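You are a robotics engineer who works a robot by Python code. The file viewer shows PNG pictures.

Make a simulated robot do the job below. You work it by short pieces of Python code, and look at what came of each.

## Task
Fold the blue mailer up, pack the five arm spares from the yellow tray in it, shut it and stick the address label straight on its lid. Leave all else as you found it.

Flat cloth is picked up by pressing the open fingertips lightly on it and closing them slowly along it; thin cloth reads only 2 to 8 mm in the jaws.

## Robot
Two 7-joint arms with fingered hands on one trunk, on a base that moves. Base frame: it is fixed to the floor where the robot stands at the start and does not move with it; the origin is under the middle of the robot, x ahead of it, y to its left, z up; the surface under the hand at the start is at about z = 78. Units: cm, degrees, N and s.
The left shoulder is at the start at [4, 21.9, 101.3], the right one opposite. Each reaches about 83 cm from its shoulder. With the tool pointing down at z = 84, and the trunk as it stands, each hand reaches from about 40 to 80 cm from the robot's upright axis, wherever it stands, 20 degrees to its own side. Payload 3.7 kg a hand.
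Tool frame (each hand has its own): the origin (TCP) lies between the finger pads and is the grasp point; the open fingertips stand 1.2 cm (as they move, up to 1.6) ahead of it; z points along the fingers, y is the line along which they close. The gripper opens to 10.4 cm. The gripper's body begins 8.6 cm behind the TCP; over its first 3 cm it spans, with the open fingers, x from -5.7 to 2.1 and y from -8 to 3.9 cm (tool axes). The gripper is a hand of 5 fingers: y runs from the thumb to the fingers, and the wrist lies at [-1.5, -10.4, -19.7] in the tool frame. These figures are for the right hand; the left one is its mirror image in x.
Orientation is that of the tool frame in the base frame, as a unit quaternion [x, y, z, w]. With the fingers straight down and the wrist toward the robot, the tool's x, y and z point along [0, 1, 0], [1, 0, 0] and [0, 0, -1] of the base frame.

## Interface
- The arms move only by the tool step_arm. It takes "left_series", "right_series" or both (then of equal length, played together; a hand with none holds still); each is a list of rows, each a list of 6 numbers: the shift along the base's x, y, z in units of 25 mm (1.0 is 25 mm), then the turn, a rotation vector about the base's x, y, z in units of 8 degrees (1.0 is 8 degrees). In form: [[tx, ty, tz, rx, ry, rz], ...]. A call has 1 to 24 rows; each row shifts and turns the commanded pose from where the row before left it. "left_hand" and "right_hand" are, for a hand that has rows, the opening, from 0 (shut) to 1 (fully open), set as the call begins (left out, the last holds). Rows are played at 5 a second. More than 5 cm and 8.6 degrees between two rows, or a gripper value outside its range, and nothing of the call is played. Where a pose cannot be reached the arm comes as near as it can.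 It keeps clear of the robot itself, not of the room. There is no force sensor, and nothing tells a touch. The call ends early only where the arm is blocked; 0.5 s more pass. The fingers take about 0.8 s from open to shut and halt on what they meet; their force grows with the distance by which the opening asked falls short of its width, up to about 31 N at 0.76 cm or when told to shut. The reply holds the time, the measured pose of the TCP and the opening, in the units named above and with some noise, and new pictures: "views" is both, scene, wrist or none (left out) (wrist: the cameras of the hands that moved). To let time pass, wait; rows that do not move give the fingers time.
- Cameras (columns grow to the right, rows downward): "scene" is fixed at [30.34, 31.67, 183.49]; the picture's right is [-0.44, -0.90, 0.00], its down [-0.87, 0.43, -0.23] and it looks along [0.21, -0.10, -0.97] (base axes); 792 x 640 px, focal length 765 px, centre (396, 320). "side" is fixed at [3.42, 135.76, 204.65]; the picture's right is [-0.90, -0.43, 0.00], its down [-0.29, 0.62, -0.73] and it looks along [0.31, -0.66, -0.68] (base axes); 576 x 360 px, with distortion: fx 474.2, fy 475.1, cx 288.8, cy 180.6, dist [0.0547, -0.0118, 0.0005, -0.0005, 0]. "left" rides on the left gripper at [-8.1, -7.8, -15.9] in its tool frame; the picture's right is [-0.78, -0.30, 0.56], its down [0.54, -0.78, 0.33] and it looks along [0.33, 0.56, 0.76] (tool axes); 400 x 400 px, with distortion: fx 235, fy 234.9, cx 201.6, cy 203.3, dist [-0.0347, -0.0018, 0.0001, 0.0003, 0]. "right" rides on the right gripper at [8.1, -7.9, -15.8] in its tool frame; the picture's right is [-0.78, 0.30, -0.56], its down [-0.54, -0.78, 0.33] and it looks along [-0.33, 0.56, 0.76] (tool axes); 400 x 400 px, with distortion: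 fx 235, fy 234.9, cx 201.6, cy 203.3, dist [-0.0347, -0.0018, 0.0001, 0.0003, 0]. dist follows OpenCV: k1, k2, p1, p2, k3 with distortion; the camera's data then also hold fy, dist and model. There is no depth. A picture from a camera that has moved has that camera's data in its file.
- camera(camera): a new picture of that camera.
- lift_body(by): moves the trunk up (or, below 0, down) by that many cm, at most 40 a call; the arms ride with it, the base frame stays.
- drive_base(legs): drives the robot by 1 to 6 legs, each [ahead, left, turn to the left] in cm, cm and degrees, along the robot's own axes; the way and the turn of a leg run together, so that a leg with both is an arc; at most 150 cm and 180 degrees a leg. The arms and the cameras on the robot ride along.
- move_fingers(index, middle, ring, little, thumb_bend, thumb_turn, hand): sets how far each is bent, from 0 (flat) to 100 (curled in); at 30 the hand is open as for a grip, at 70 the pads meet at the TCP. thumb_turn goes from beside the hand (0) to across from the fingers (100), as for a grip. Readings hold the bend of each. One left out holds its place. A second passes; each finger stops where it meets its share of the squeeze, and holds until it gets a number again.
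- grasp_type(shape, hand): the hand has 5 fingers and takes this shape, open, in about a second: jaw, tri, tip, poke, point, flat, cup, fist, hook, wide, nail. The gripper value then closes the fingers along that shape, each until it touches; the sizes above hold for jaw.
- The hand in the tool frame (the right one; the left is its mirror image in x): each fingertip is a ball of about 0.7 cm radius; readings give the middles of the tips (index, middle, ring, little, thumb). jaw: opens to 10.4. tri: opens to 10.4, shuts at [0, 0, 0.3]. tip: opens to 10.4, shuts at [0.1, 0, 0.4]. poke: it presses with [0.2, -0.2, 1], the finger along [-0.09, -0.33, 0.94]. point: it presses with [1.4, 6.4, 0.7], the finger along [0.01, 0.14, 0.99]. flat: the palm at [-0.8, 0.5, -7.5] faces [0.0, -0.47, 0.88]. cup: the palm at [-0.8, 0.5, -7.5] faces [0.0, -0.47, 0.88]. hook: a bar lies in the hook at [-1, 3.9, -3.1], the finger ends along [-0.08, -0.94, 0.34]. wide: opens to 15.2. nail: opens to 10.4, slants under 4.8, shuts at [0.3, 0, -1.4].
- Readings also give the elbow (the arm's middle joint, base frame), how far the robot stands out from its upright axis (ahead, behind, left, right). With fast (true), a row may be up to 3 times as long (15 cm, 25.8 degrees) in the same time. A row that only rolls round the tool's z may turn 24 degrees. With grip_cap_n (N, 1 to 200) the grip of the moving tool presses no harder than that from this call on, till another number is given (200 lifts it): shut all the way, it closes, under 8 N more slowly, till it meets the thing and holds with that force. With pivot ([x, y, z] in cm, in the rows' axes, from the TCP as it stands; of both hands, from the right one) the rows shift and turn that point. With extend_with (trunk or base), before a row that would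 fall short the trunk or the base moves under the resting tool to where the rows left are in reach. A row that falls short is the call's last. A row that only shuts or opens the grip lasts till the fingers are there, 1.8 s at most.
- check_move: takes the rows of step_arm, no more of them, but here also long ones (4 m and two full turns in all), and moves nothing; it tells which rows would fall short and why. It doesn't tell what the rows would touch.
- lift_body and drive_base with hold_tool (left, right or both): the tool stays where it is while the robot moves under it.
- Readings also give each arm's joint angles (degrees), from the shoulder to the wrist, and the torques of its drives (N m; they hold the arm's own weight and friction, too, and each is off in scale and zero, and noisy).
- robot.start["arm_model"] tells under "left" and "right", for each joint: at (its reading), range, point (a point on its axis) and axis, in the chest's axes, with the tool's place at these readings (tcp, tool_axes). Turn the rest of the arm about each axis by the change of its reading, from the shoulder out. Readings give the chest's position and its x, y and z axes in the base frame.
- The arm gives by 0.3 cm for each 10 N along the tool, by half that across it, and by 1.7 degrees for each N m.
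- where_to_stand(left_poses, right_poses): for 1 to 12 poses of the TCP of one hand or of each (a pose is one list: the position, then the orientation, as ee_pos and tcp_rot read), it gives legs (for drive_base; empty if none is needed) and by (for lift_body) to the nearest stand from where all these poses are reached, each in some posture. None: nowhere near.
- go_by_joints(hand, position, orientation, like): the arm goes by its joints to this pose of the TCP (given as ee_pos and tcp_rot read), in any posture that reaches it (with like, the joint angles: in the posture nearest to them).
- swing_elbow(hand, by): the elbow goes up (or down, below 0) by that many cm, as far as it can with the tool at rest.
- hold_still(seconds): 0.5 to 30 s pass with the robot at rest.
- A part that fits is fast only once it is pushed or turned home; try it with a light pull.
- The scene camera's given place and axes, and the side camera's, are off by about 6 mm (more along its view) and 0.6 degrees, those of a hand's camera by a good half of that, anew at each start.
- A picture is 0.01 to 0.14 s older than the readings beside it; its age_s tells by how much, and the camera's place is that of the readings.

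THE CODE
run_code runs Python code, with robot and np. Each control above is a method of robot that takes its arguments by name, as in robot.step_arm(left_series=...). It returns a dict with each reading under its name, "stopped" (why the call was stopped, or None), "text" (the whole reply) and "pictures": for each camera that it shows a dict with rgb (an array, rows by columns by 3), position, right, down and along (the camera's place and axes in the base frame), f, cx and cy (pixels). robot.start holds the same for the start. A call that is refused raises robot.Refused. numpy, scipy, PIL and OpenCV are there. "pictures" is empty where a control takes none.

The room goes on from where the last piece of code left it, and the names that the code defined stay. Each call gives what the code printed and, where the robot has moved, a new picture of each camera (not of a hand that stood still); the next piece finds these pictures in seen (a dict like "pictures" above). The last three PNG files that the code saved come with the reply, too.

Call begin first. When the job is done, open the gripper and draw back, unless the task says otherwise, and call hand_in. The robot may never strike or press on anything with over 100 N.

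Request:
begin()

```text
The code runs in /workdir/runs/start0.
t: 0.0
left_ee_pos: [46.65, 29.73, 97.25]
left_tcp_rot: [0.706, 0.708, -0.001, 0.001]
left_grip_width: 10.37
left_shape: jaw
left_bend: [30.0, 30.0, 30.0, 30.0, 30.0, 97.0]
left_fingertips: [[-0.5, 5.84, 0.3], [1.08, 5.9, 0.41], [2.79, 6.0, 0.01], [4.32, 5.66, -1.9], [-0.04, -5.93, 0.16]]
left_joint angles: [65.6, 48.7, -21.5, 113.6, 60.4, -114.8, 35.2]
left_joint torques: [10.37, 3.74, 3.93, 0.75, -0.61, 0.88, -0.17]
left_elbow: [24.29, 45.5, 94.14]
right_ee_pos: [59.49, -13.36, 106.69]
right_tcp_rot: [0.707, 0.707, 0.0, 0.0]
right_grip_width: 10.36
right_shape: jaw
right_bend: [30.0, 30.0, 30.0, 30.0, 30.0, 97.0]
right_fingertips: [[0.62, 5.76, 0.28], [-1.04, 5.93, 0.43], [-2.8, 5.89, -0.03], [-4.32, 5.74, -1.94], [-0.02, -5.88, 0.17]]
right_joint angles: [106.7, 24.4, -67.3, 71.9, -112.0, 96.9, -137.5]
right_joint torques: [17.35, -2.51, 6.21, -1.1, -0.28, -0.6, 0.08]
right_elbow: [31.98, -33.45, 110.39]
trunk travel left (down, up): [-25.0, 22.1]
robot x, y, heading: [0.0, 0.3, -0.2]
stands out: [66.9, 41.8, 53.3, 41.0]
chest position: [0.19, 0.08, 101.24]
chest axes: [[1.0, 0.0, -0.0019], [0.0, 1.0, -0.0008], [0.0019, 0.0008, 1.0]]
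at 0 s; pictures: scene, right, left, side
```

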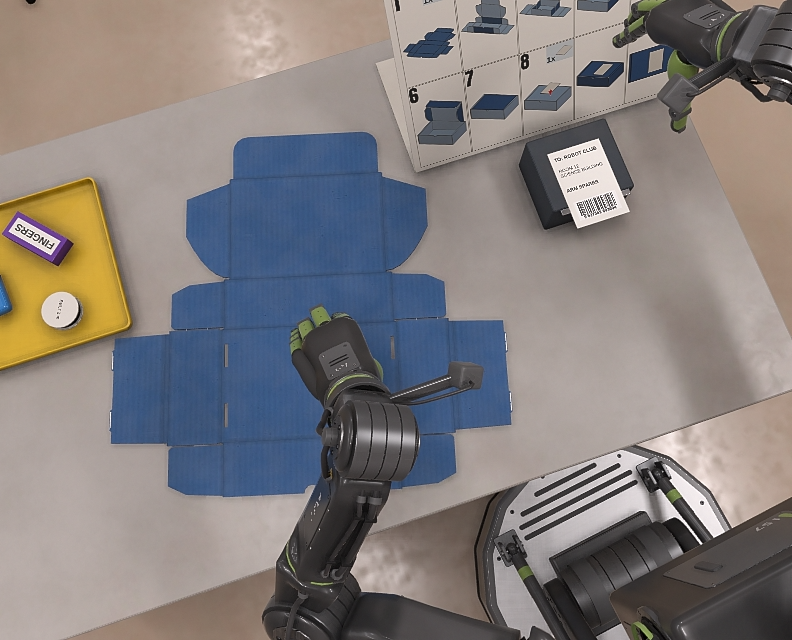

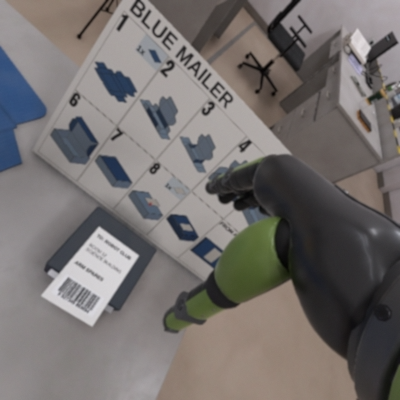

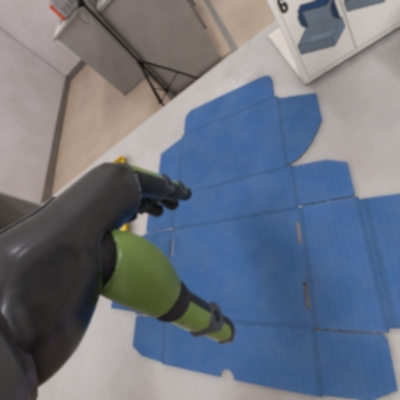

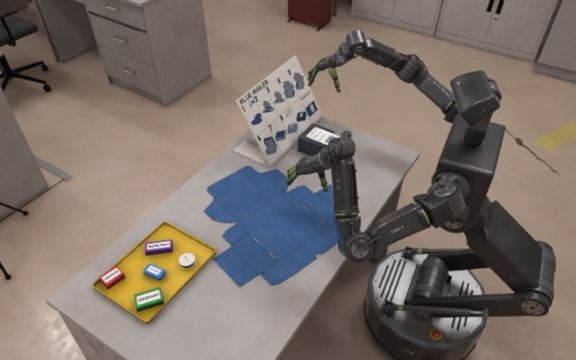

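```python
import numpy as np, cv2, json
from PIL import Image
print(robot.start.keys())
print(robot.start['text'])
print(json.dumps(robot.start['arm_model'], default=str)[:4000])
for k,p in robot.start['pictures'].items():
    print(k, {kk:(vv if kk!='rgb' else vv.shape) for kk,vv in p.items()})
def save(img,name,scale=1,crop=None):
    im=Image.fromarray(np.asarray(img).astype(np.uint8))
    if crop: im=im.crop(crop)
    if scale!=1: im=im.resize((int(im.width*scale),int(im.height*scale)),Image.LANCZOS)
    im.save(name)
P=robot.start['pictures']
save(P['right']['rgb'],'a.png',3.5,(0,0,300,330))
save(P['scene']['rgb'],'b.png',3,(370,0,700,250))
save(P['side']['rgb'],'c.png',3,(40,40,440,360))
print([m for m in dir(robot) if not m.startswith('_')])
```

```text
dict_keys(['stopped', 'text', 't', 'left_ee_pos', 'left_tcp_rot', 'left_grip_width', 'left_shape', 'left_bend', 'left_fingertips', 'left_joint angles', 'left_joint torques', 'left_elbow', 'right_ee_pos', 'right_tcp_rot', 'right_grip_width', 'right_shape', 'right_bend', 'right_fingertips', 'right_joint angles', 'right_joint torques', 'right_elbow', 'trunk travel left (down, up)', 'robot x, y, heading', 'stands out', 'chest position', 'chest axes', 'pictures', 'arm_model'])
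t: 0.0
left_ee_pos: [46.65, 29.73, 97.25]
left_tcp_rot: [0.706, 0.708, -0.001, 0.001]
left_grip_width: 10.37
left_shape: jaw
left_bend: [30.0, 30.0, 30.0, 30.0, 30.0, 97.0]
left_fingertips: [[-0.5, 5.84, 0.3], [1.08, 5.9, 0.41], [2.79, 6.0, 0.01], [4.32, 5.66, -1.9], [-0.04, -5.93, 0.16]]
left_joint angles: [65.6, 48.7, -21.5, 113.6, 60.4, -114.8, 35.2]
left_joint torques: [10.37, 3.74, 3.93, 0.75, -0.61, 0.88, -0.17]
left_elbow: [24.29, 45.5, 94.14]
right_ee_pos: [59.49, -13.36, 106.69]
right_tcp_rot: [0.707, 0.707, 0.0, 0.0]
right_grip_width: 10.36
right_shape: jaw
right_bend: [30.0, 30.0, 30.0, 30.0, 30.0, 97.0]
right_fingertips: [[0.62, 5.76, 0.28], [-1.04, 5.93, 0.43], [-2.8, 5.89, -0.03], [-4.32, 5.74, -1.94], [-0.02, -5.88, 0.17]]
right_joint angles: [106.7, 24.4, -67.3, 71.9, -112.0, 96.9, -137.5]
right_joint torques: [17.35, -2.51, 6.21, -1.1, -0.28, -0.6, 0.08]
right_elbow: [31.98, -33.45, 110.39]
trunk travel left (down, up): [-25.0, 22.1]
robot x, y, heading: [0.0, 0.3, -0.2]
stands out: [66.9, 41.8, 53.3, 41.0]
chest position: [0.19, 0.08, 101.24]
chest axes: [[1.0, 0.0, -0.0019], [0.0, 1.0, -0.0008], [0.0019, 0.0008, 1.0]]
{"left": {"at": [65.63, 48.72, -21.47, 113.61, 60.37, -114.8, 35.18], "range": [[-66.0, 170.0], [-23.0, 147.0], [-147.0, 147.0], [2.0, 144.0], [-164.0, 164.0], [-115.0, 115.0], [-172.0, 172.0]], "point": [[3.8, 14.98, 0.08], [3.8, 21.83, 0.08], [9.53, 28.98, -2.49], [24.15, 45.19, -7.02], [28.94, 41.47, 0.4], [35.69, 31.06, 15.97], [39.01, 31.07, 11.58]], "axis": [[0.0, -1.0, -0.0008], [0.4108, -0.0008, 0.9117], [-0.6015, -0.7517, 0.2704], [0.4873, -0.6135, -0.6215], [-0.3391, 0.5229, -0.7821], [-0.4586, -0.8177, -0.3478], [-0.6034, -0.0008, 0.7974]], "slides": [false, false, false, false, false, false, false], "tcp": [46.18, 29.58, -3.74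], "tool_axes": [[-0.001, 1.0, 0.0003], [1.0, 0.001, 0.002], [0.002, 0.0003, -1.0]]}, "right": {"at": [106.73, 24.43, -67.31, 71.93, -111.99, 96.88, -137.54], "range": [[-66.0, 170.0], [-23.0, 147.0], [-147.0, 147.0], [2.0, 144.0], [-164.0, 164.0], [-115.0, 115.0], [-172.0, 172.0]], "point": [[3.8, -15.15, 0.05], [3.8, -22.0, 0.05], [12.1, -25.93, 2.55], [31.95, -33.44, 9.36], [38.24, -28.47, 14.61], [48.42, -15.14, 25.33], [51.74, -15.13, 20.95]], "axis": [[0.0, -1.0, -0.0008], [0.2897, 0.0008, -0.9571], [0.8715, -0.4137, 0.2634], [-0.4199, -0.3519, 0.8365], [0.5112, 0.6699, 0.5384], [-0.5381, 0.738, -0.4072], [0.6041, 0.0008, -0.7969]], "slides": [false, false, false, false, false, false, false], "tcp": [58.92, -13.62, 5.64], "tool_axes": [[-0.0001, 1.0, 0.0008], [1.0, 0.0001, 0.0029], [0.0029, 0.0008, -1.0]]}}
scene {'position': array([ 30.34,  31.67, 183.49]), 'right': array([-0.4404, -0.8978,  0.    ]), 'down': array([-0.8737,  0.4285, -0.2302]), 'along': array([ 0.2067, -0.1014, -0.9731]), 'f': 764.9, 'cx': 396.0, 'cy': 320.0, 'age_s': 0.085, 'rgb': (640, 792, 3)}
right {'position': array([ 51.38,  -5.2 , 122.47]), 'right': array([ 0.2952, -0.7772,  0.5557]), 'down': array([-0.7779, -0.5332, -0.3326]), 'along': array([ 0.5548, -0.334 , -0.762 ]), 'f': 235.0, 'cx': 201.6, 'cy': 203.3, 'fy': 234.9, 'dist': array([-0.0347, -0.0018,  0.0001,  0.0003,  0.    ]), 'model': 'radial', 'age_s': 0.029, 'rgb': (400, 400, 3)}
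left {'position': array([ 38.77,  21.63, 113.07]), 'right': array([-0.2964, -0.776 , -0.5567]), 'down': array([-0.7777,  0.5345, -0.3309]), 'along': array([ 0.5544,  0.3349, -0.7619]), 'f': 235.0, 'cx': 201.6, 'cy': 203.3, 'fy': 234.9, 'dist': array([-0.0347, -0.0018,  0.0001,  0.0003,  0.    ]), 'model': 'radial', 'age_s': 0.042, 'rgb': (400, 400, 3)}
side {'position': array([  3.42, 135.76, 204.65]), 'right': array([-0.9032, -0.4291,  0.    ]), 'down': array([-0.2922,  0.6151, -0.7323]), 'along': array([ 0.3142, -0.6614, -0.681 ]), 'f': 474.2, 'cx': 288.8, 'cy': 180.6, 'fy': 475.1, 'dist': array([ 0.0547, -0.0118,  0.0005, -0.0005,  0.    ]), 'model': 'radial', 'age_s': 0.091, 'rgb': (360, 576, 3)}
['Refused', 'start']
at 0 s; pictures: a.png, b.png, c.png
```

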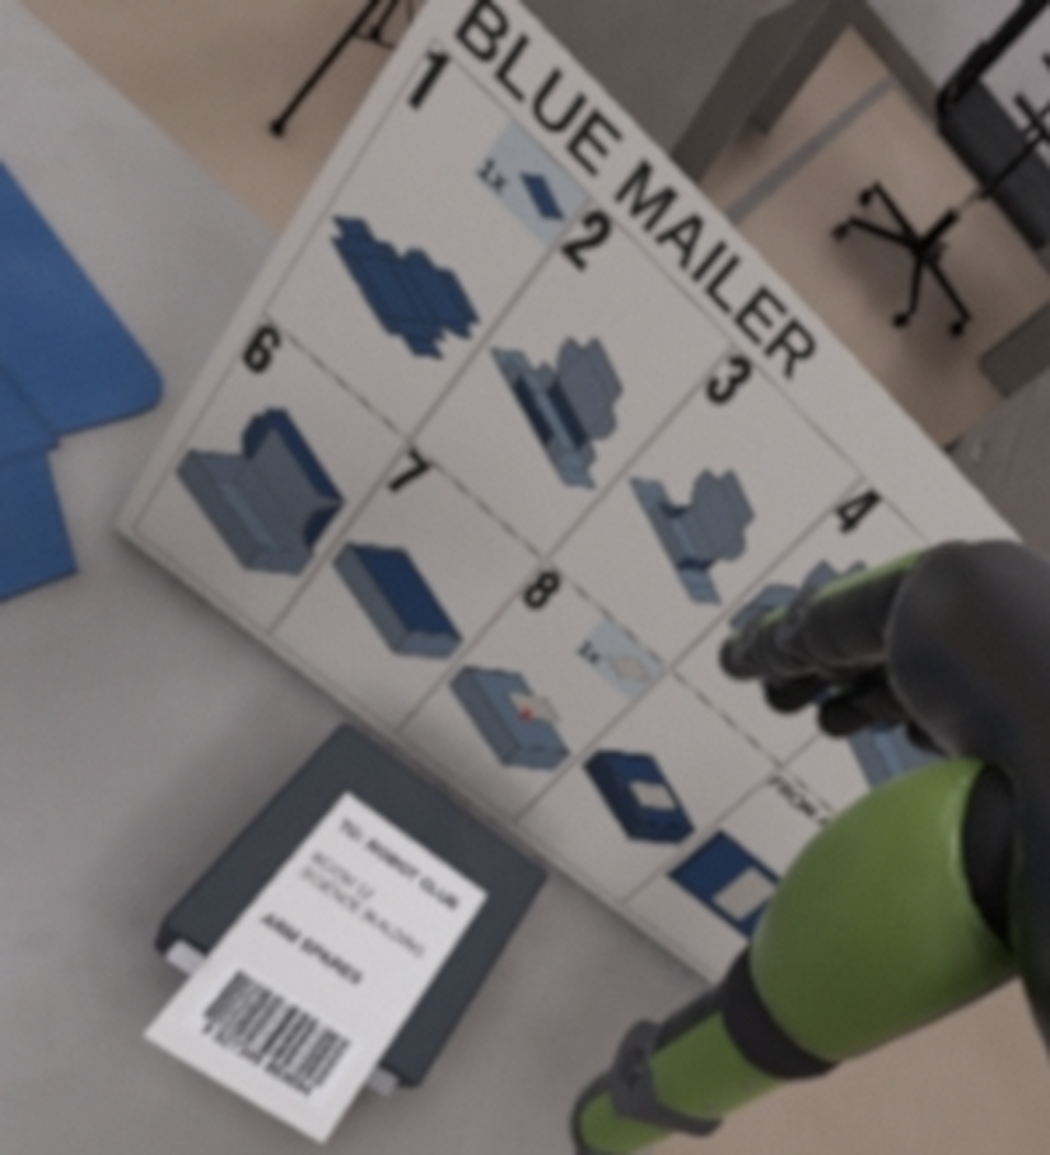

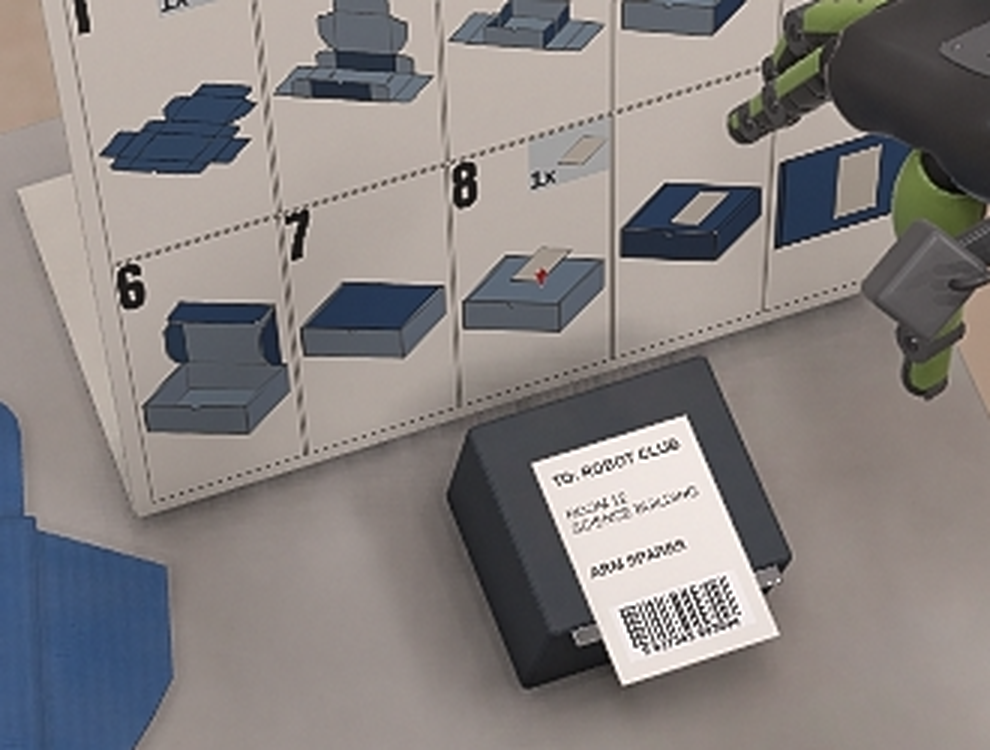

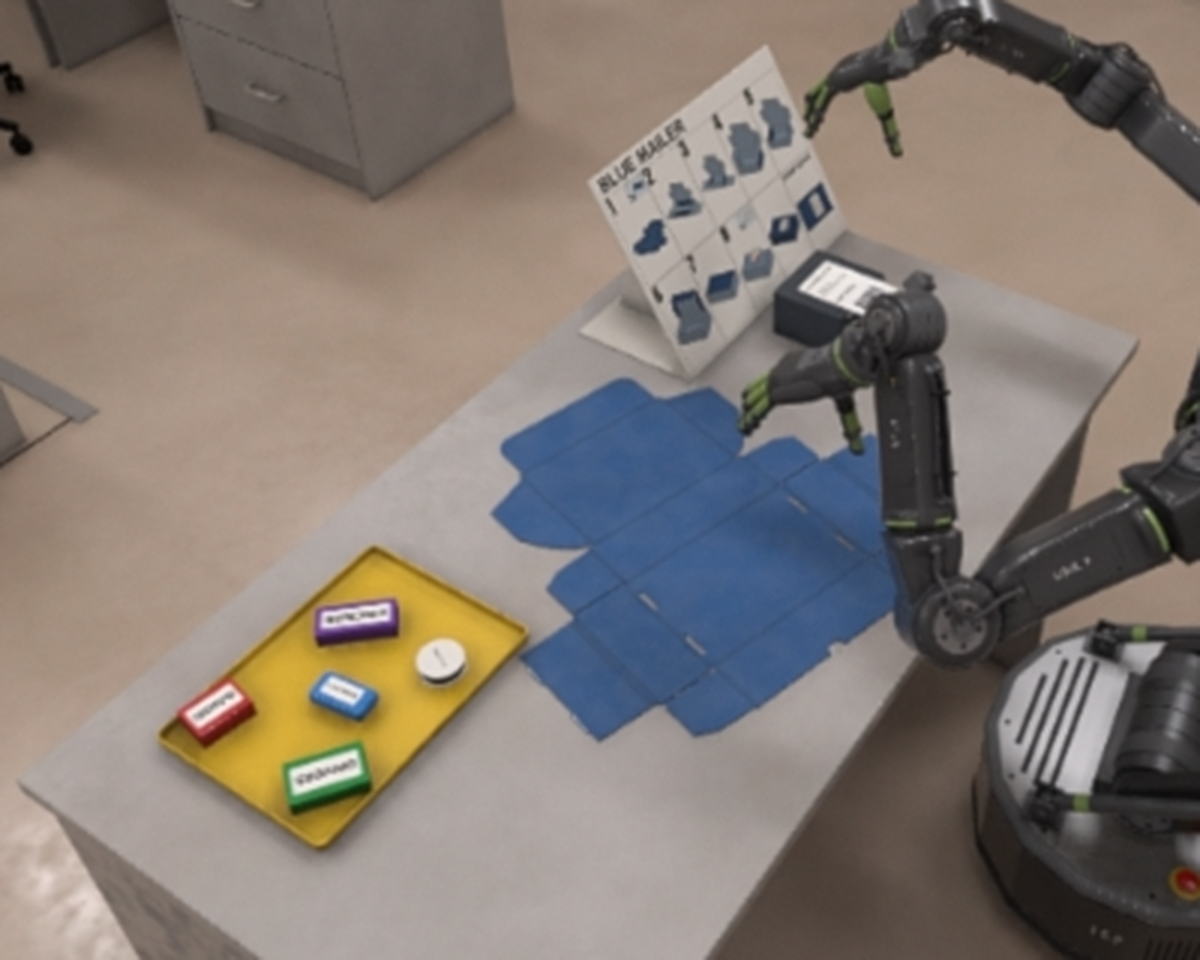

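```python
from scipy.spatial.transform import Rotation as Rot
np.set_printoptions(precision=2,suppress=True,linewidth=160)
def KD(p):
    K=np.array([[p['f'],0,p['cx']],[0,p.get('fy',p['f']),p['cy']],[0,0,1.]])
    d=np.array(p.get('dist',np.zeros(5)),float)
    return K,d
def camR(p):
    R=np.array([p['right'],p['down'],p['along']],float)
    u,s,vt=np.linalg.svd(R); return u@vt
def ray(p,uv):
    K,d=KD(p)
    uv=np.array(uv,float).reshape(-1,1,2)
    n=cv2.undistortPoints(uv,K,d).reshape(-1,2)
    v=np.c_[n,np.ones(len(n))]@camR(p)
    return v/np.linalg.norm(v,axis=1)[:,None]
def onz(p,uv,z=78):
    v=ray(p,uv); o=np.array(p['position'])
    t=(z-o[2])/v[:,2]
    return np.squeeze(o+v*t[:,None])
def proj(p,X):
    K,d=KD(p); X=np.array(X,float).reshape(-1,3)
    Xc=(X-p['position'])@camR(p).T
    uv,_=cv2.projectPoints(Xc,np.zeros(3),np.zeros(3),K,d)
    return np.squeeze(uv.reshape(-1,2))
def tri(obs):
    A=np.zeros((3,3));b=np.zeros(3)
    for p,uv in obs:
        v=ray(p,uv)[0];M=np.eye(3)-np.outer(v,v);A+=M;b+=M@p['position']
    X=np.linalg.solve(A,b)
    return X,[np.linalg.norm(proj(p,X)-uv) for p,uv in obs]
def zoom(p,crop,scale,name,grid=20,marks=None):
    im=Image.fromarray(p['rgb']).crop(crop)
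    im=im.resize((int(im.width*scale),int(im.height*scale)),Image.BICUBIC)
    a=np.array(im)
    if grid:
        for u in range((crop[0]//grid+1)*grid,crop[2],grid):
            x=int((u-crop[0]+.5)*scale); cv2.line(a,(x,0),(x,8),(255,255,0),1); cv2.putText(a,str(u),(x-12,20),0,.38,(255,255,0),1)
        for v in range((crop[1]//grid+1)*grid,crop[3],grid):
            y=int((v-crop[1]+.5)*scale); cv2.line(a,(0,y),(8,y),(255,255,0),1); cv2.putText(a,str(v),(10,y+4),0,.38,(255,255,0),1)
    if marks is not None:
        for m in np.reshape(marks,(-1,2)):
            cv2.circle(a,(int((m[0]-crop[0]+.5)*scale),int((m[1]-crop[1]+.5)*scale)),3,(255,0,0),1)
    Image.fromarray(a).save(name)
S0=P['scene']
for n,uv in dict(baseBL=(224,328),baseFL=(222,444),baseBR=(396,320),lidBL=(230,279),lidBR=(386,271),lidTL=(231,179),lidTR=(381,173),tuckT=(305,134),frontL=(222,496),sideL1=(167,334),sideL1f=(166,444),sideL2=(114,338),sideL2f=(110,443),sideR2=(505,320),sideR2f=(512,424),trayC=(131,327),trayC2=(95,178),tab1=(0,156),tab2=(380,43),tab3=(70,640),tab4=(792,388),board=(418,172)).items():
    print(n,onz(S0,uv))
zoom(S0,(90,110,540,520),2.6,'a.png')
```

```text
baseBL [62.41 43.02 78.  ]
baseFL [47.59 49.66 78.  ]
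baseBR [52.75 20.68 78.  ]
lidBL [68.67 39.41 78.  ]
lidBR [59.88 18.78 78.  ]
lidTL [82.79 33.18 78.  ]
lidTR [73.86 12.8  78.  ]
tuckT [84.58 20.31 78.  ]
frontL [41.22 52.38 78.  ]
sideL1 [65.15 50.58 78.  ]
sideL1f [50.96 56.52 78.  ]
sideL2 [67.91 57.51 78.  ]
sideL2f [54.45 63.33 78.  ]
sideR2 [45.94  6.81 78.  ]
sideR2f [32.56 12.84 78.  ]
trayC [68.34 54.77 78.  ]
trayC2 [91.81 51.21 78.  ]
tab1 [101.37  62.68  78.  ]
tab2 [93.45  3.48 78.  ]
tab3 [33.19 77.1  78.  ]
tab4 [ 19.83 -24.4   78.  ]
board [71.59  7.8  78.  ]
at 0 s; pictures: a.png
```

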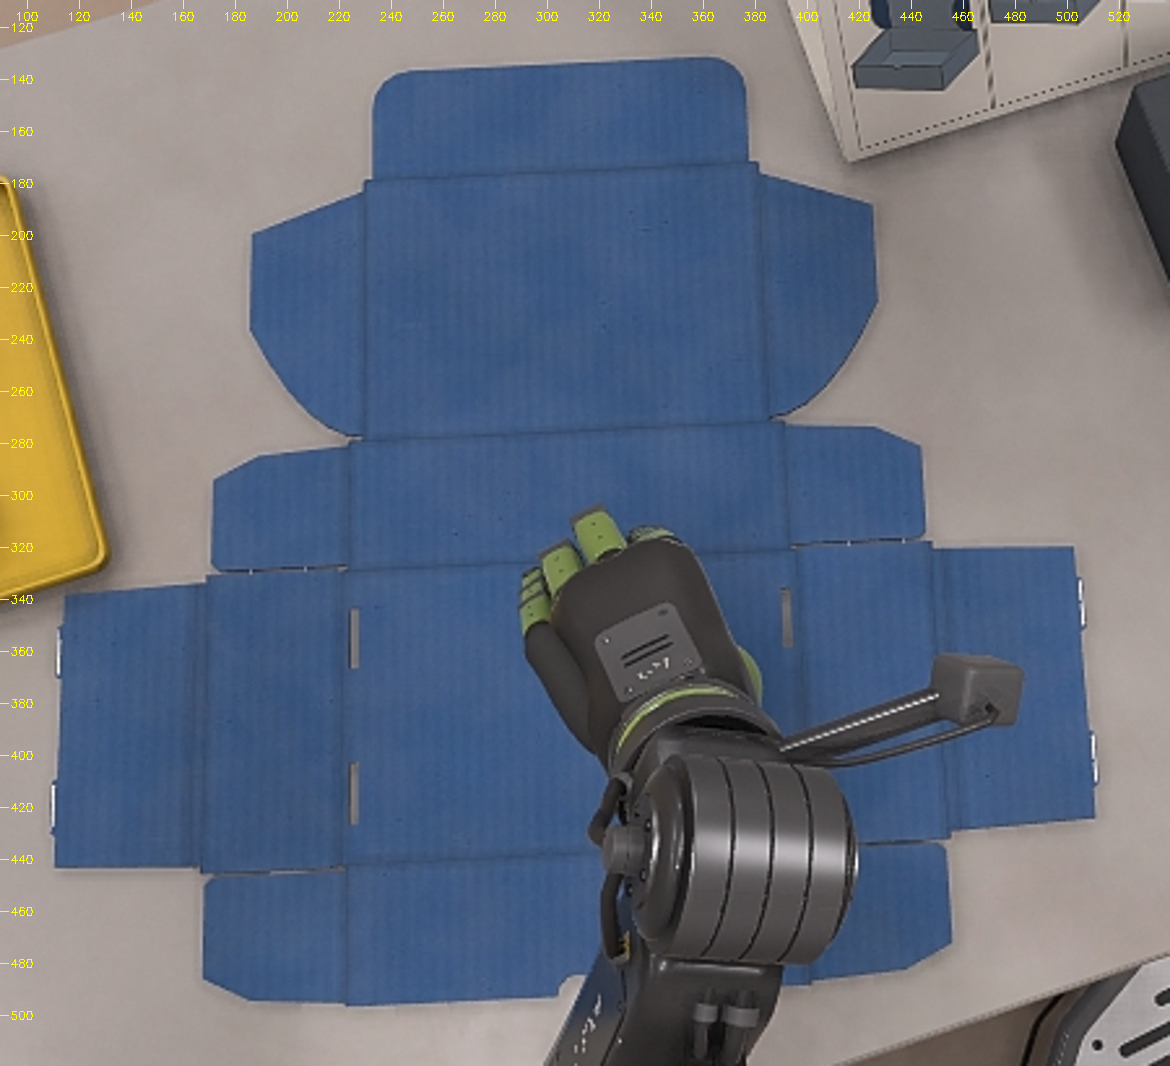

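```python
from scipy.optimize import least_squares
AM=robot.start['arm_model']
ST=dict(robot.start)
def upd(r):
    for k,v in r.items():
        if k not in('pictures',): ST[k]=v
    return r
def orth(M):
    u,s,vt=np.linalg.svd(M); return u@vt
def fk_chest(h,q,full=False):
    m=AM[h]; R=np.eye(3); t=np.zeros(3); pts=[]; axs=[]
    for i in range(7):
        a=np.array(m['axis'][i]); a=a/np.linalg.norm(a); p=np.array(m['point'][i])
        pts.append(R@p+t); axs.append(R@a)
        th=np.radians(q[i]-m['at'][i]); Kx=np.array([[0,-a[2],a[1]],[a[2],0,-a[0]],[-a[1],a[0],0]])
        Ri=np.eye(3)+np.sin(th)*Kx+(1-np.cos(th))*Kx@Kx
        t=R@(p-Ri@p)+t; R=R@Ri
    pos=R@np.array(m['tcp'])+t; Rt=R@TA[h]
    return (pos,Rt,np.array(pts),np.array(axs)) if full else (pos,Rt)
TA={h:orth(np.array(AM[h]['tool_axes']).T) for h in('left','right')}
def chest():
    return np.array(ST['chest position']),orth(np.array(ST['chest axes']).T)
def fk(h,q,ch=None):
    c,Rc=ch or chest(); p,R,pts,axs=fk_chest(h,q,True)
    return c+Rc@p,Rc@R,c+pts@Rc.T,axs@Rc.T
def pose(h): return np.array(ST[h+'_ee_pos'],float),Rot.from_quat(ST[h+'_tcp_rot']).as_matrix()
def tips(h):
    p,R=pose(h); return p+np.array(ST[h+'_fingertips'])@R.T
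def ik(h,p,R,q0=None,ch=None,it=60,marg=2):
    q=np.array(ST[h+'_joint angles'] if q0 is None else q0,float)
    lo,hi=np.array(AM[h]['range']).T; lo=lo+marg; hi=hi-marg
    q=np.clip(q,lo,hi)
    for k in range(it):
        pp,RR,pts,axs=fk(h,q,ch)
        e=np.r_[p-pp,20*Rot.from_matrix(R@RR.T).as_rotvec()]
        if np.linalg.norm(e)<0.02: break
        J=np.r_[np.cross(axs,pp-pts).T,20*axs.T]
        w=np.ones(7)
        for _ in range(3):
            Jw=J*w
            dq=w*(Jw.T@np.linalg.solve(Jw@Jw.T+1.0*np.eye(6),e))
            bad=((q<=lo+1e-6)&(dq<0))|((q>=hi-1e-6)&(dq>0))
            if not bad.any(): break
            w[bad]=0
        dq=np.degrees(dq); s=max(1,np.abs(dq).max()/20)
        q=np.clip(q+dq/s,lo,hi)
    return q,np.linalg.norm(e)
for h in('left','right'):
    print(fk(h,ST[h+'_joint angles'])[0],pose(h)[0], fk(h,ST[h+'_joint angles'])[2][[1,3,5]])
print(onz(S0,[(418,172),(640,107)]))
print(tri([(S0,(418,172)),(P['side'],(40+690/3,40+378/3)),(P['right'],(118/3.5,528/3.5))]))
print(tri([(P['side'],(40+590/3,40+182/3)),(P['right'],(428/3.5,-5/3.5))]))
print('label',tri([(S0,(370+531/3,462/3)),(P['right'],(347/3.5,792/3.5))]),tri([(S0,(370+622/3,684/3)),(P['right'],(146/3.5,1033/3.5))]),tri([(S0,(370+779/3,634/3)),(P['right'],(324/3.5,1141/3.5))]),tri([(S0,(370+688/3,415/3)),(P['right'],(487/3.5,891/3.5))]))
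```

```text
[46.36 29.63 97.35] [46.65 29.73 97.25] [[  3.99  21.91 101.3 ]
 [ 24.33  45.26  94.12]
 [ 35.93  31.14 117.09]]
[ 59.12 -13.52 106.75] [ 59.49 -13.36 106.69] [[  3.99 -21.92 101.3 ]
 [ 32.17 -33.34 110.55]
 [ 48.68 -15.03 126.47]]
[[ 71.59   7.8   78.  ]
 [ 66.26 -27.18  78.  ]]
(array([71.76,  8.61, 78.86]), [np.float64(5.393577024127211), np.float64(1.1417350274305467), np.float64(2.538137004755469)])
(array([ 86.05,   7.01, 103.69]), [np.float64(2.290931804355204), np.float64(6.703706151732095)])
label (array([62.54, -6.68, 88.31]), [np.float64(2.1291413266781425), np.float64(2.112331272457444)]) (array([52.  , -5.57, 86.69]), [np.float64(3.586371041389463), np.float64(4.198331725066675)]) (array([ 51.02, -13.08,  86.32]), [np.float64(4.0205453001379), np.float64(4.301207374825817)]) (array([ 60.88, -13.12,  90.47]), [np.float64(3.2134986695446606), np.float64(3.195460627156841)])
at 0 s; pictures: none, as the robot has not moved
```

```python
from scipy.spatial.transform import Slerp
CMD={h:pose(h) for h in('left','right')}
def sync(h=None):
    for k in ([h] if h else ['left','right']): CMD[k]=pose(k)
def rv(v): return Rot.from_rotvec(np.radians(v)).as_matrix()
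def ang(Ra,Rb): return np.degrees(np.linalg.norm(Rot.from_matrix(Ra@Rb.T).as_rotvec()))
def interp(a,b,n):
    d=Rot.from_matrix(b[1]@a[1].T).as_rotvec()
    return [(a[0]+(np.array(b[0])-a[0])*(i+1)/n, Rot.from_rotvec(d*(i+1)/n).as_matrix()@a[1]) for i in range(n)]
def torows(a,seq):
    rows=[]
    for b in seq:
        rows.append(list(np.r_[(b[0]-a[0])/2.5,np.degrees(Rot.from_matrix(b[1]@a[1].T).as_rotvec())/8].astype(float))); a=b
    return rows
def status(hs=('left','right')):
    for h in hs:
        p,R=pose(h)
        print(h,'p',p,'err',p-CMD[h][0],'%.1fdeg'%ang(R,CMD[h][1]),'w',ST[h+'_grip_width'],'q',np.array(ST[h+'_joint angles']).round().astype(int))
def play(seqs,lh=None,rh=None,**kw):
    n=len(next(iter(seqs.values()))); r=None
    for i in range(0,n,24):
        a=dict(kw)
        for h,s in seqs.items():
            a[h+'_series']=torows(CMD[h],s[i:i+24])
        if lh is not None and 'left' in seqs: a['left_hand']=lh
        if rh is not None and 'right' in seqs: a['right_hand']=rh
        r=upd(robot.step_arm(**a))
        for h,s in seqs.items(): CMD[h]=s[i:i+24][-1]
        if r['stopped']:
            print('STOPPED',r['stopped']); print(r['text'][:600]); 
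            for h in seqs: sync(h)
            return r
    return r
def go(left=None,right=None,v=3.,w=6.,n=None,**kw):
    T={}
    for h,t in(('left',left),('right',right)):
        if t is not None:
            T[h]=(np.array(t[0],float) if t[0] is not None else CMD[h][0], t[1] if t[1] is not None else CMD[h][1])
    if n is None: n=max(1,max(int(np.ceil(max(np.linalg.norm(t[0]-CMD[h][0])/v,ang(t[1],CMD[h][1])/w))) for h,t in T.items()))
    return play({h:interp(CMD[h],t,n) for h,t in T.items()},**kw)
def chk(h,seq,q0=None,ch=None,verbose=True):
    q=np.array(ST[h+'_joint angles'] if q0 is None else q0,float); es=[]
    for p,R in seq:
        q,e=ik(h,np.array(p,float),R,q,ch); es.append(e)
    if verbose: print(h,'max err %.2f'%max(es),'q',q.round())
    return q,max(es)
CAMT={}
for h in('left','right'):
    p,R=pose(h); CAMT[h]=(R.T@(P[h]['position']-p),R.T@camR(P[h]).T)
def minrot(a,b):
    a=np.array(a,float);b=np.array(b,float);a/=np.linalg.norm(a);b/=np.linalg.norm(b)
    c=np.cross(a,b);s=np.linalg.norm(c)
    return np.eye(3) if s<1e-9 else Rot.from_rotvec(c/s*np.arctan2(s,a@b)).as_matrix()
def lookpose(h,campos,target,R0=None,roll=0):
    R0=CMD[h][1] if R0 is None else R0
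    d=np.array(target,float)-campos; d/=np.linalg.norm(d)
    R=rv(d*roll)@minrot(R0@CAMT[h][1][:,2],d)@R0
    return np.array(campos)-R@CAMT[h][0],R
def cam(c):
    r=robot.camera(camera=c); return r['pictures'][c]
tp=lookpose('right',np.array([49,-12,108.]),[75,-24,88])
print(tp); chk('right',interp(CMD['right'],tp,8))
print(tp[0]+np.array(ST['right_fingertips'])@tp[1].T)
print(robot.check_move(right_series=torows(CMD['right'],interp(CMD['right'],tp,8)))['text'])
tl=(np.array([50,62,105.]),rv([0,0,30])@CMD['left'][1])
print(robot.check_move(left_series=torows(CMD['left'],interp(CMD['left'],tl,8)))['text'])
```

```text
(array([ 61.21, -20.58,  95.4 ]), array([[-0.05,  0.97,  0.25],
       [ 1.  ,  0.07, -0.06],
       [-0.08,  0.25, -0.97]]))
right max err 0.00 q [  91.   44.  -71.   97. -128.   77. -134.]
[[ 66.82 -19.59  96.51]
 [ 67.1  -21.24  96.54]
 [ 67.03 -22.97  97.11]
 [ 66.48 -24.37  99.03]
 [ 55.57 -21.    93.78]]
every row is in reach
right fingertips at the last pose, as now bent (base frame): [[66.6, -19.8, 96.5], [66.8, -21.5, 96.6], [66.8, -23.1, 97.1], [66.2, -24.5, 99.0], [55.3, -21.1, 93.8]]
every row is in reach
left fingertips at the last pose, as now bent (base frame): [[55.1, 64.3, 104.8], [54.4, 65.8, 104.7], [53.6, 67.3, 105.1], [52.6, 68.5, 107.0], [44.7, 58.9, 104.9]]
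at 0 s; pictures: scene, side
```

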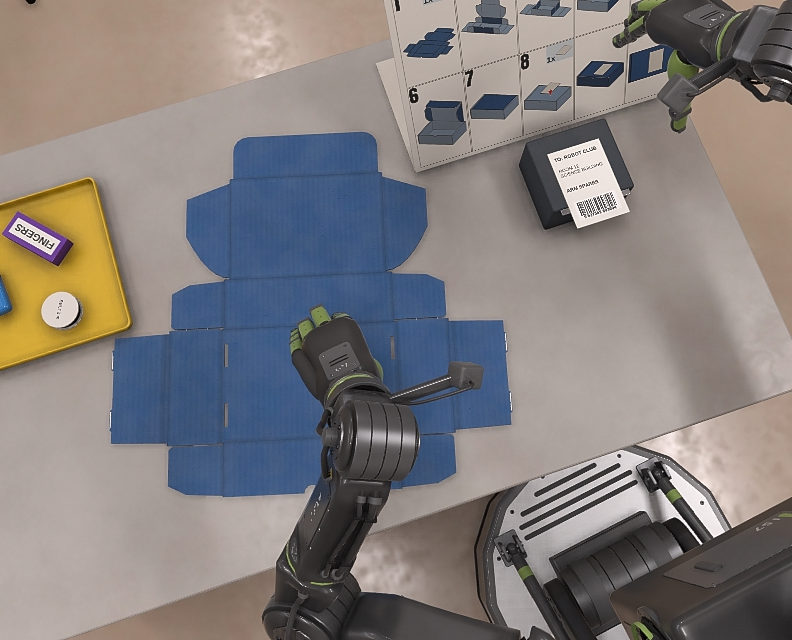

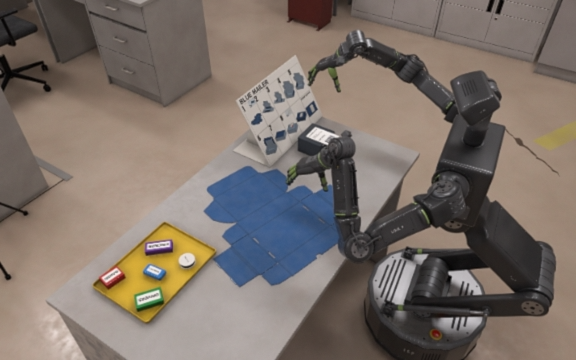

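```python
r=go(left=tl,right=tp); status(); print(r['text'])
p=cam('right'); save(p['rgb'],'a.png',3)
```

```text
left p [ 49.73  61.98 104.92] err [-0.27 -0.02 -0.08] 0.4deg w 10.35 q [  94   60  -35   55   44 -100    6]
right p [ 60.99 -20.74  95.48] err [-0.22 -0.16  0.08] 0.2deg w 10.36 q [  91   45  -71   98 -128   77 -134]
t: 3.5
left_ee_pos: [49.73, 61.98, 104.92]
left_tcp_rot: [0.501, 0.866, -0.001, -0.001]
left_grip_width: 10.35
left_shape: jaw
left_bend: [30.0, 30.0, 30.0, 30.0, 30.0, 97.0]
left_fingertips: [[-0.5, 5.84, 0.3], [1.08, 5.9, 0.41], [2.79, 6.0, 0.01], [4.32, 5.66, -1.9], [-0.04, -5.93, 0.16]]
left_joint angles: [94.5, 60.1, -35.4, 55.4, 44.1, -99.7, 5.9]
left_joint torques: [10.19, -0.69, 2.35, 3.34, -0.34, 0.95, -0.17]
left_elbow: [20.64, 48.62, 104.49]
right_ee_pos: [60.99, -20.74, 95.48]
right_tcp_rot: [0.679, 0.723, 0.063, 0.114]
right_grip_width: 10.36
right_shape: jaw
right_bend: [30.0, 30.0, 30.0, 30.0, 30.0, 97.0]
right_fingertips: [[0.62, 5.76, 0.28], [-1.04, 5.93, 0.43], [-2.8, 5.89, -0.03], [-4.32, 5.74, -1.94], [-0.02, -5.88, 0.17]]
right_joint angles: [90.7, 44.8, -71.3, 97.8, -127.6, 76.7, -133.6]
right_joint torques: [15.86, -1.84, 7.25, -1.21, -0.4, -0.67, 0.03]
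right_elbow: [27.69, -42.82, 102.64]
left joints allow a turn about the tool's z of: [40.0, -80.0]
right joints allow a turn about the tool's z of: [130.0, -30.0]
trunk travel left (down, up): [-25.0, 22.1]
robot x, y, heading: [0.0, 0.3, -0.2]
stands out: [68.1, 41.7, 69.6, 50.2]
chest position: [0.14, 0.15, 101.66]
chest axes: [[1.0, 0.0, -0.0017], [0.0, 1.0, -0.0012], [0.0017, 0.0012, 1.0]]
at 4 s; pictures: scene, right, left, side, a.png
```

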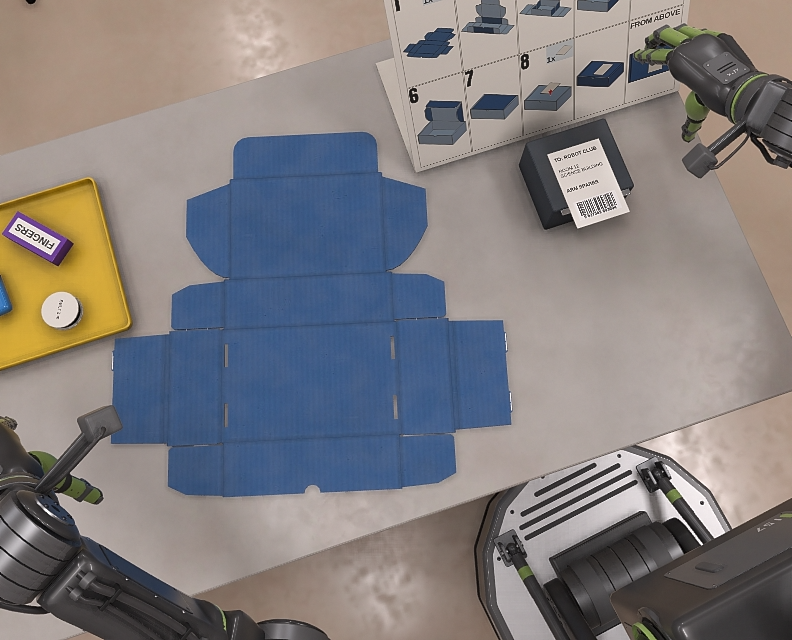

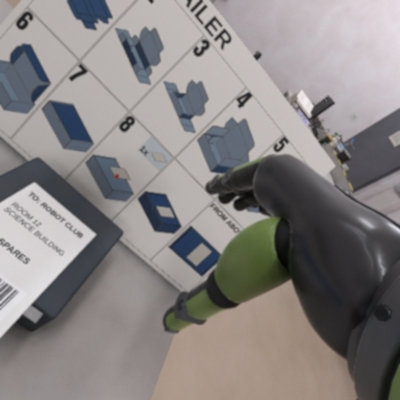

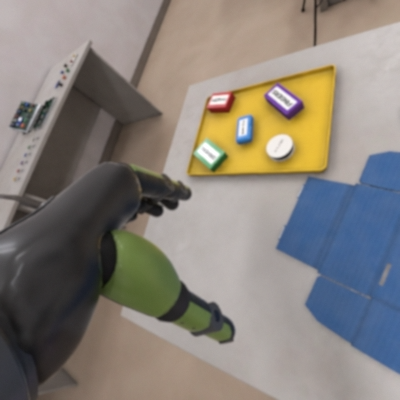

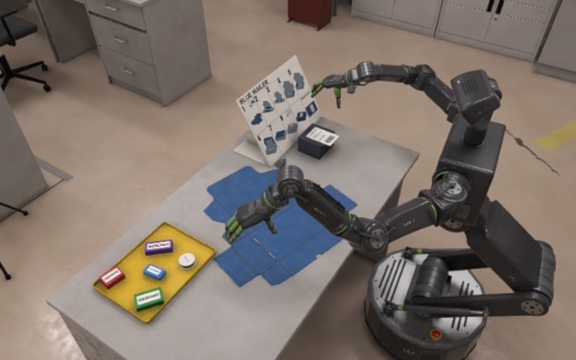

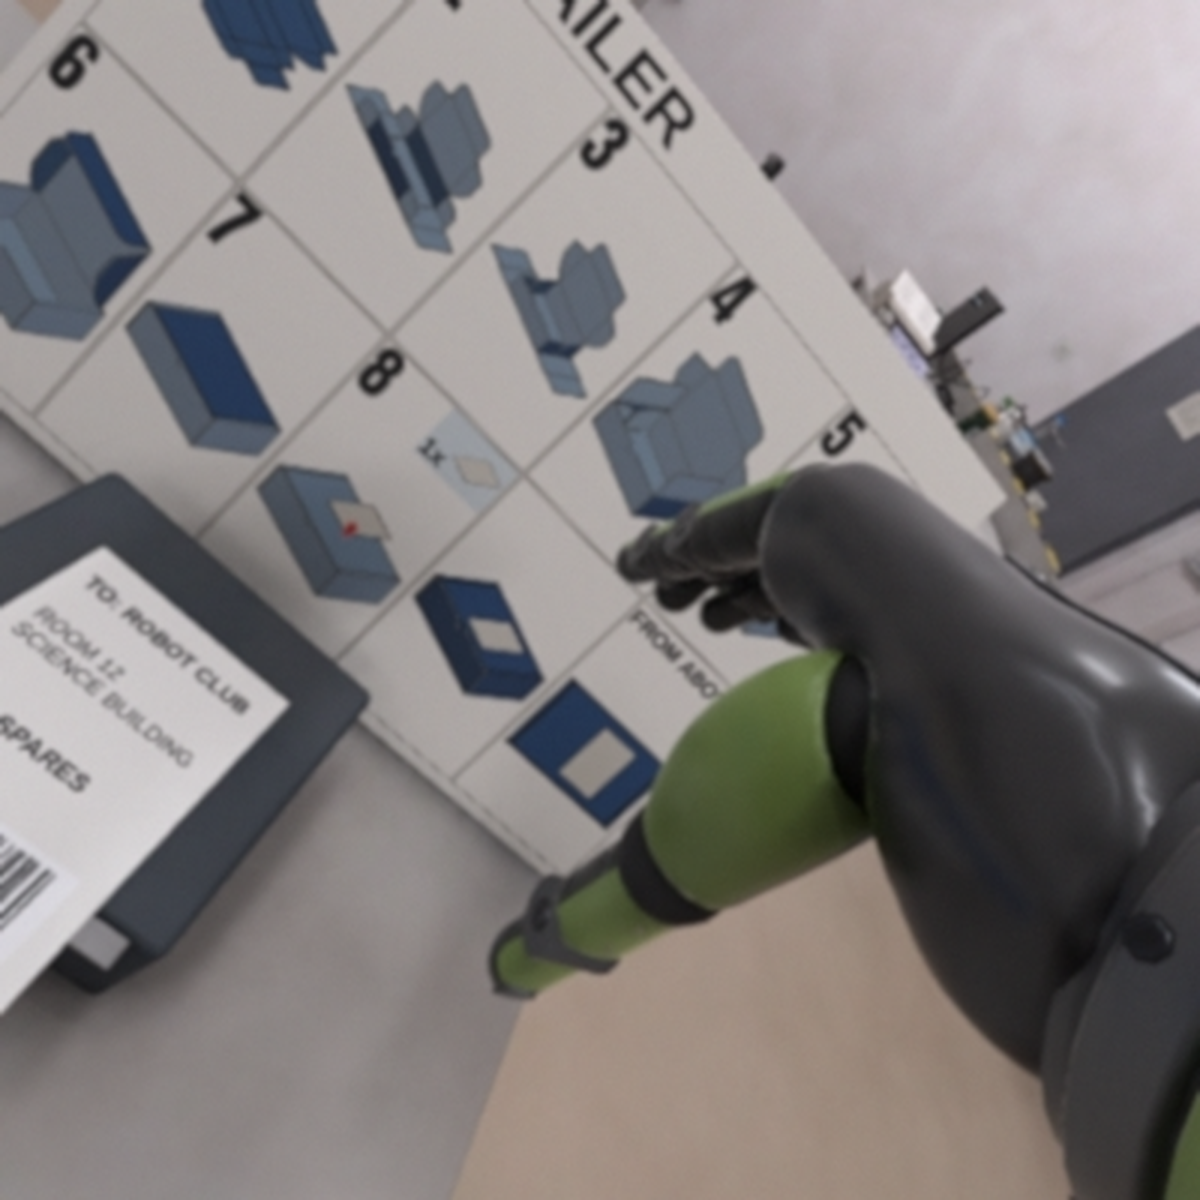

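```python
S1=seen['scene']; R1=seen['right']; L1=seen['left']
go(right=(CMD['right'][0]+[1,-14,1],None)); status(['right'])
R2=cam('right')
def rect(p,o,ex,ey,W,H,s):
    u,v=np.meshgrid(np.arange(int(W*s))/s,np.arange(int(H*s))/s)
    X=np.array(o)+u[...,None]*np.array(ex)+v[...,None]*np.array(ey)
    Xc=(X.reshape(-1,3)-p['position'])@camR(p).T
    K,d=KD(p); z=np.maximum(Xc[:,2],1e-3); x=Xc[:,0]/z; y=Xc[:,1]/z; r2=x*x+y*y
    k=1+d[0]*r2+d[1]*r2*r2
    mx=(x*k+2*d[2]*x*y+d[3]*(r2+2*x*x))*K[0,0]+K[0,2]; my=(y*k+d[2]*(r2+2*y*y)+2*d[3]*x*y)*K[1,1]+K[1,2]
    mx[(r2>3)|(Xc[:,2]<0)]=-10
    return cv2.remap(p['rgb'],mx.reshape(u.shape).astype(np.float32),my.reshape(u.shape).astype(np.float32),cv2.INTER_CUBIC)
ex=np.array([-0.15,-0.989,0]); up=np.array([0.989*0.42,-0.15*0.42,0.907])
o=np.array([71.6,8,78.3])+up*33-ex*2
a=rect(R2,o,ex,-up,48,35,26); save(a,'a.png')
a=rect(R1,o,ex,-up,48,35,26); save(a,'b.png')
```

```text
right p [ 61.95 -34.7   96.24] err [-0.26 -0.12 -0.16] 0.2deg w 10.36 q [  89   58  -68   89 -117   67 -154]
at 5 s; pictures: scene, right, side, a.png, b.png
```

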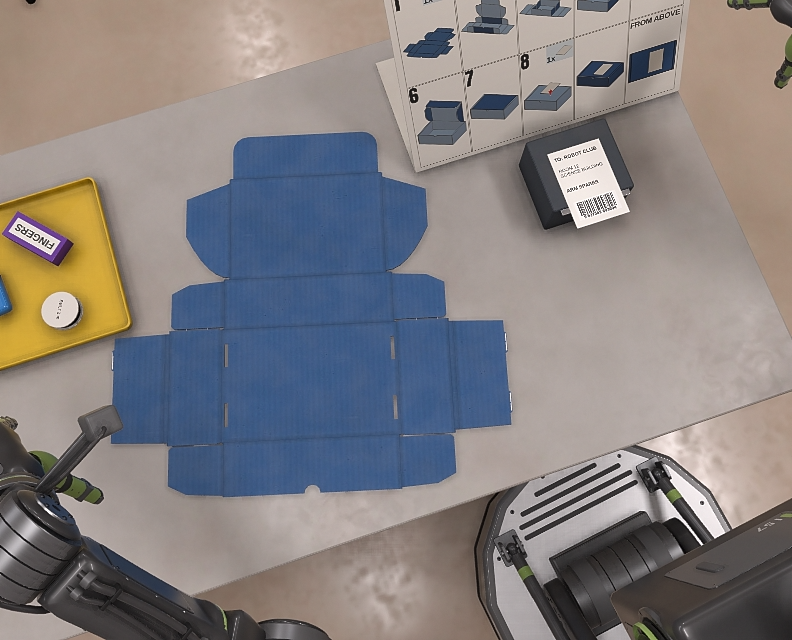

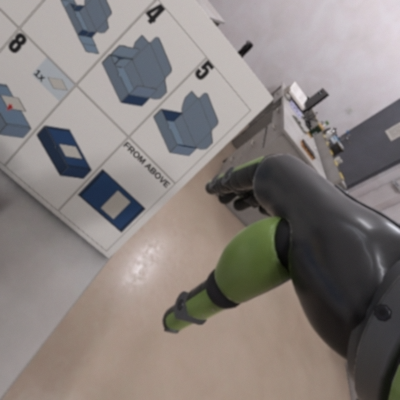

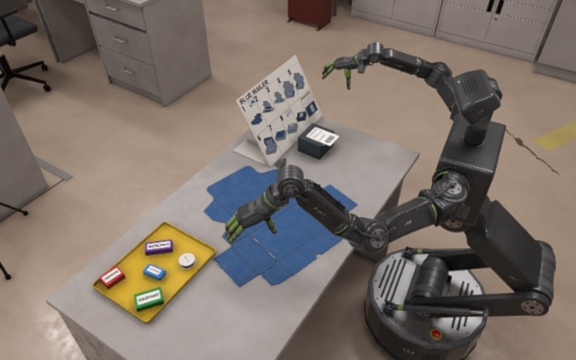

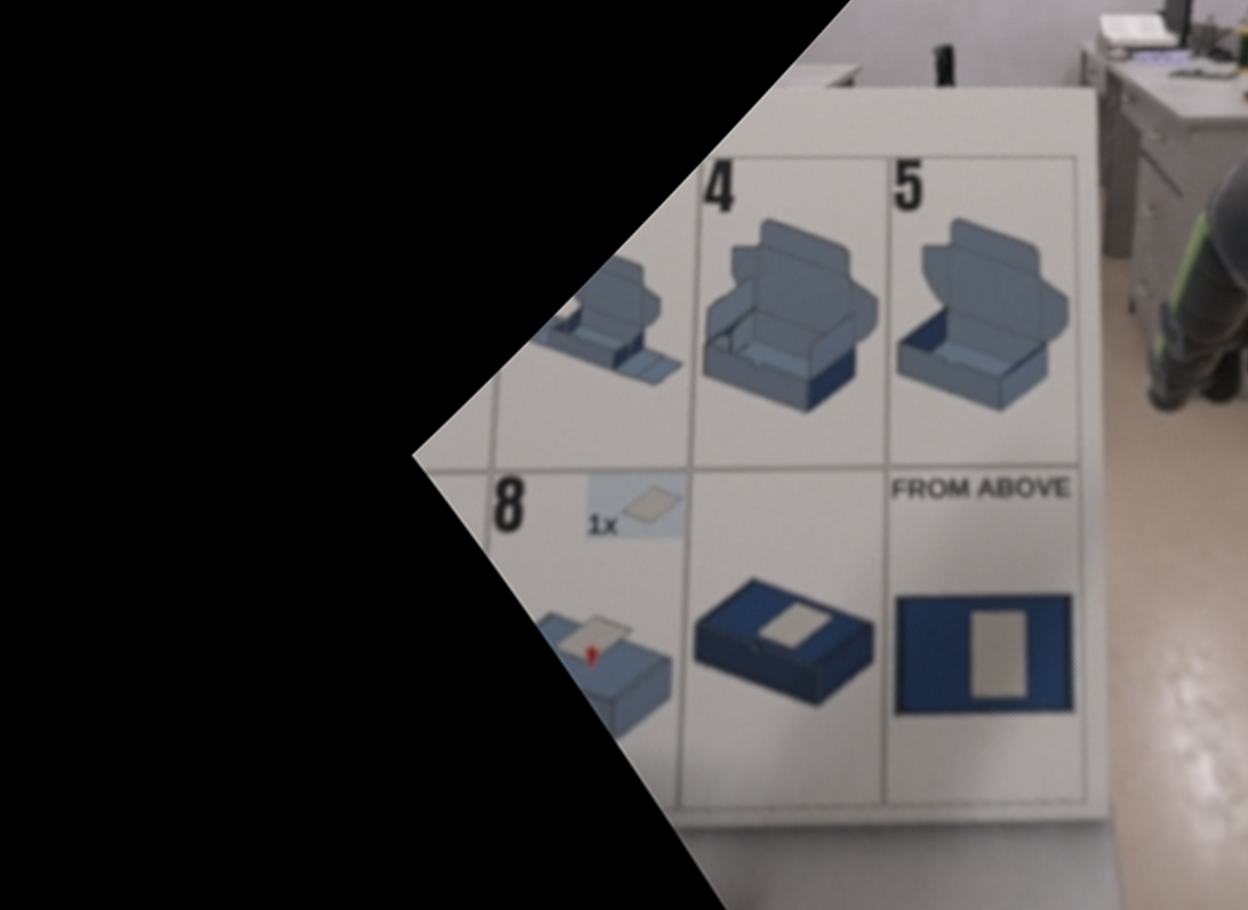

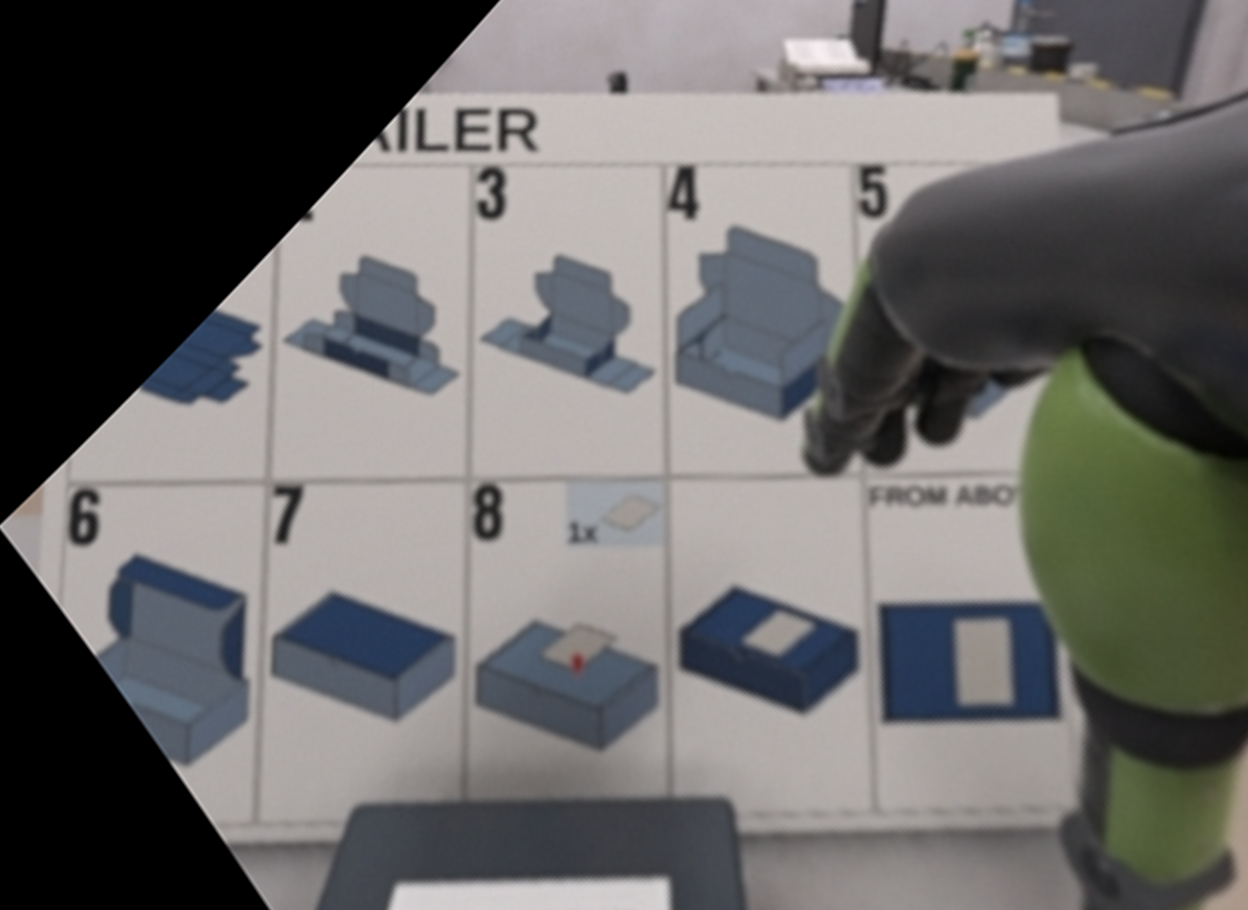

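```python
ims=[cam('scene') for _ in range(4)]
S2=dict(ims[0]); S2['rgb']=np.mean([i['rgb'] for i in ims],0).round().astype(np.uint8)
SREF=S2
BOX=dict(c=np.array([50.2,35.2,78.]),a=-23.6)
def bR(): return rv([0,0,BOX['a']])
def B(u,v,z=0): return BOX['c']+bR()@np.array([u,v,z],float)
def Bi(X): return (np.array(X)-BOX['c'])@bR()
def top(p,z=0.2,ur=(-18,40),vr=(-30,30),s=20,name='a.png',grid=True):
    a=rect(p,B(ur[1],vr[1],z),-bR()[:,1],-bR()[:,0],vr[1]-vr[0],ur[1]-ur[0],s).copy()
    if grid:
        st=2 if s>=20 else 5
        for u in range(int(np.ceil(ur[0]/st))*st,int(ur[1])+1,st):
            y=int(round((ur[1]-u)*s)); cv2.putText(a,str(u),(2,y+4),0,.4,(255,255,0),1)
            for v in range(int(np.ceil(vr[0]/st))*st,int(vr[1])+1,st):
                x=int(round((vr[1]-v)*s)); cv2.circle(a,(x,y),1,(255,255,0) if (u and v) else (255,0,0),-1)
        for v in range(int(np.ceil(vr[0]/st))*st,int(vr[1])+1,st):
            cv2.putText(a,str(v),(int((vr[1]-v)*s)-8,12),0,.4,(255,255,0),1)
    if name: save(a,name)
    return a
a=top(S2)
```

```text
at 5 s; pictures: a.png
```

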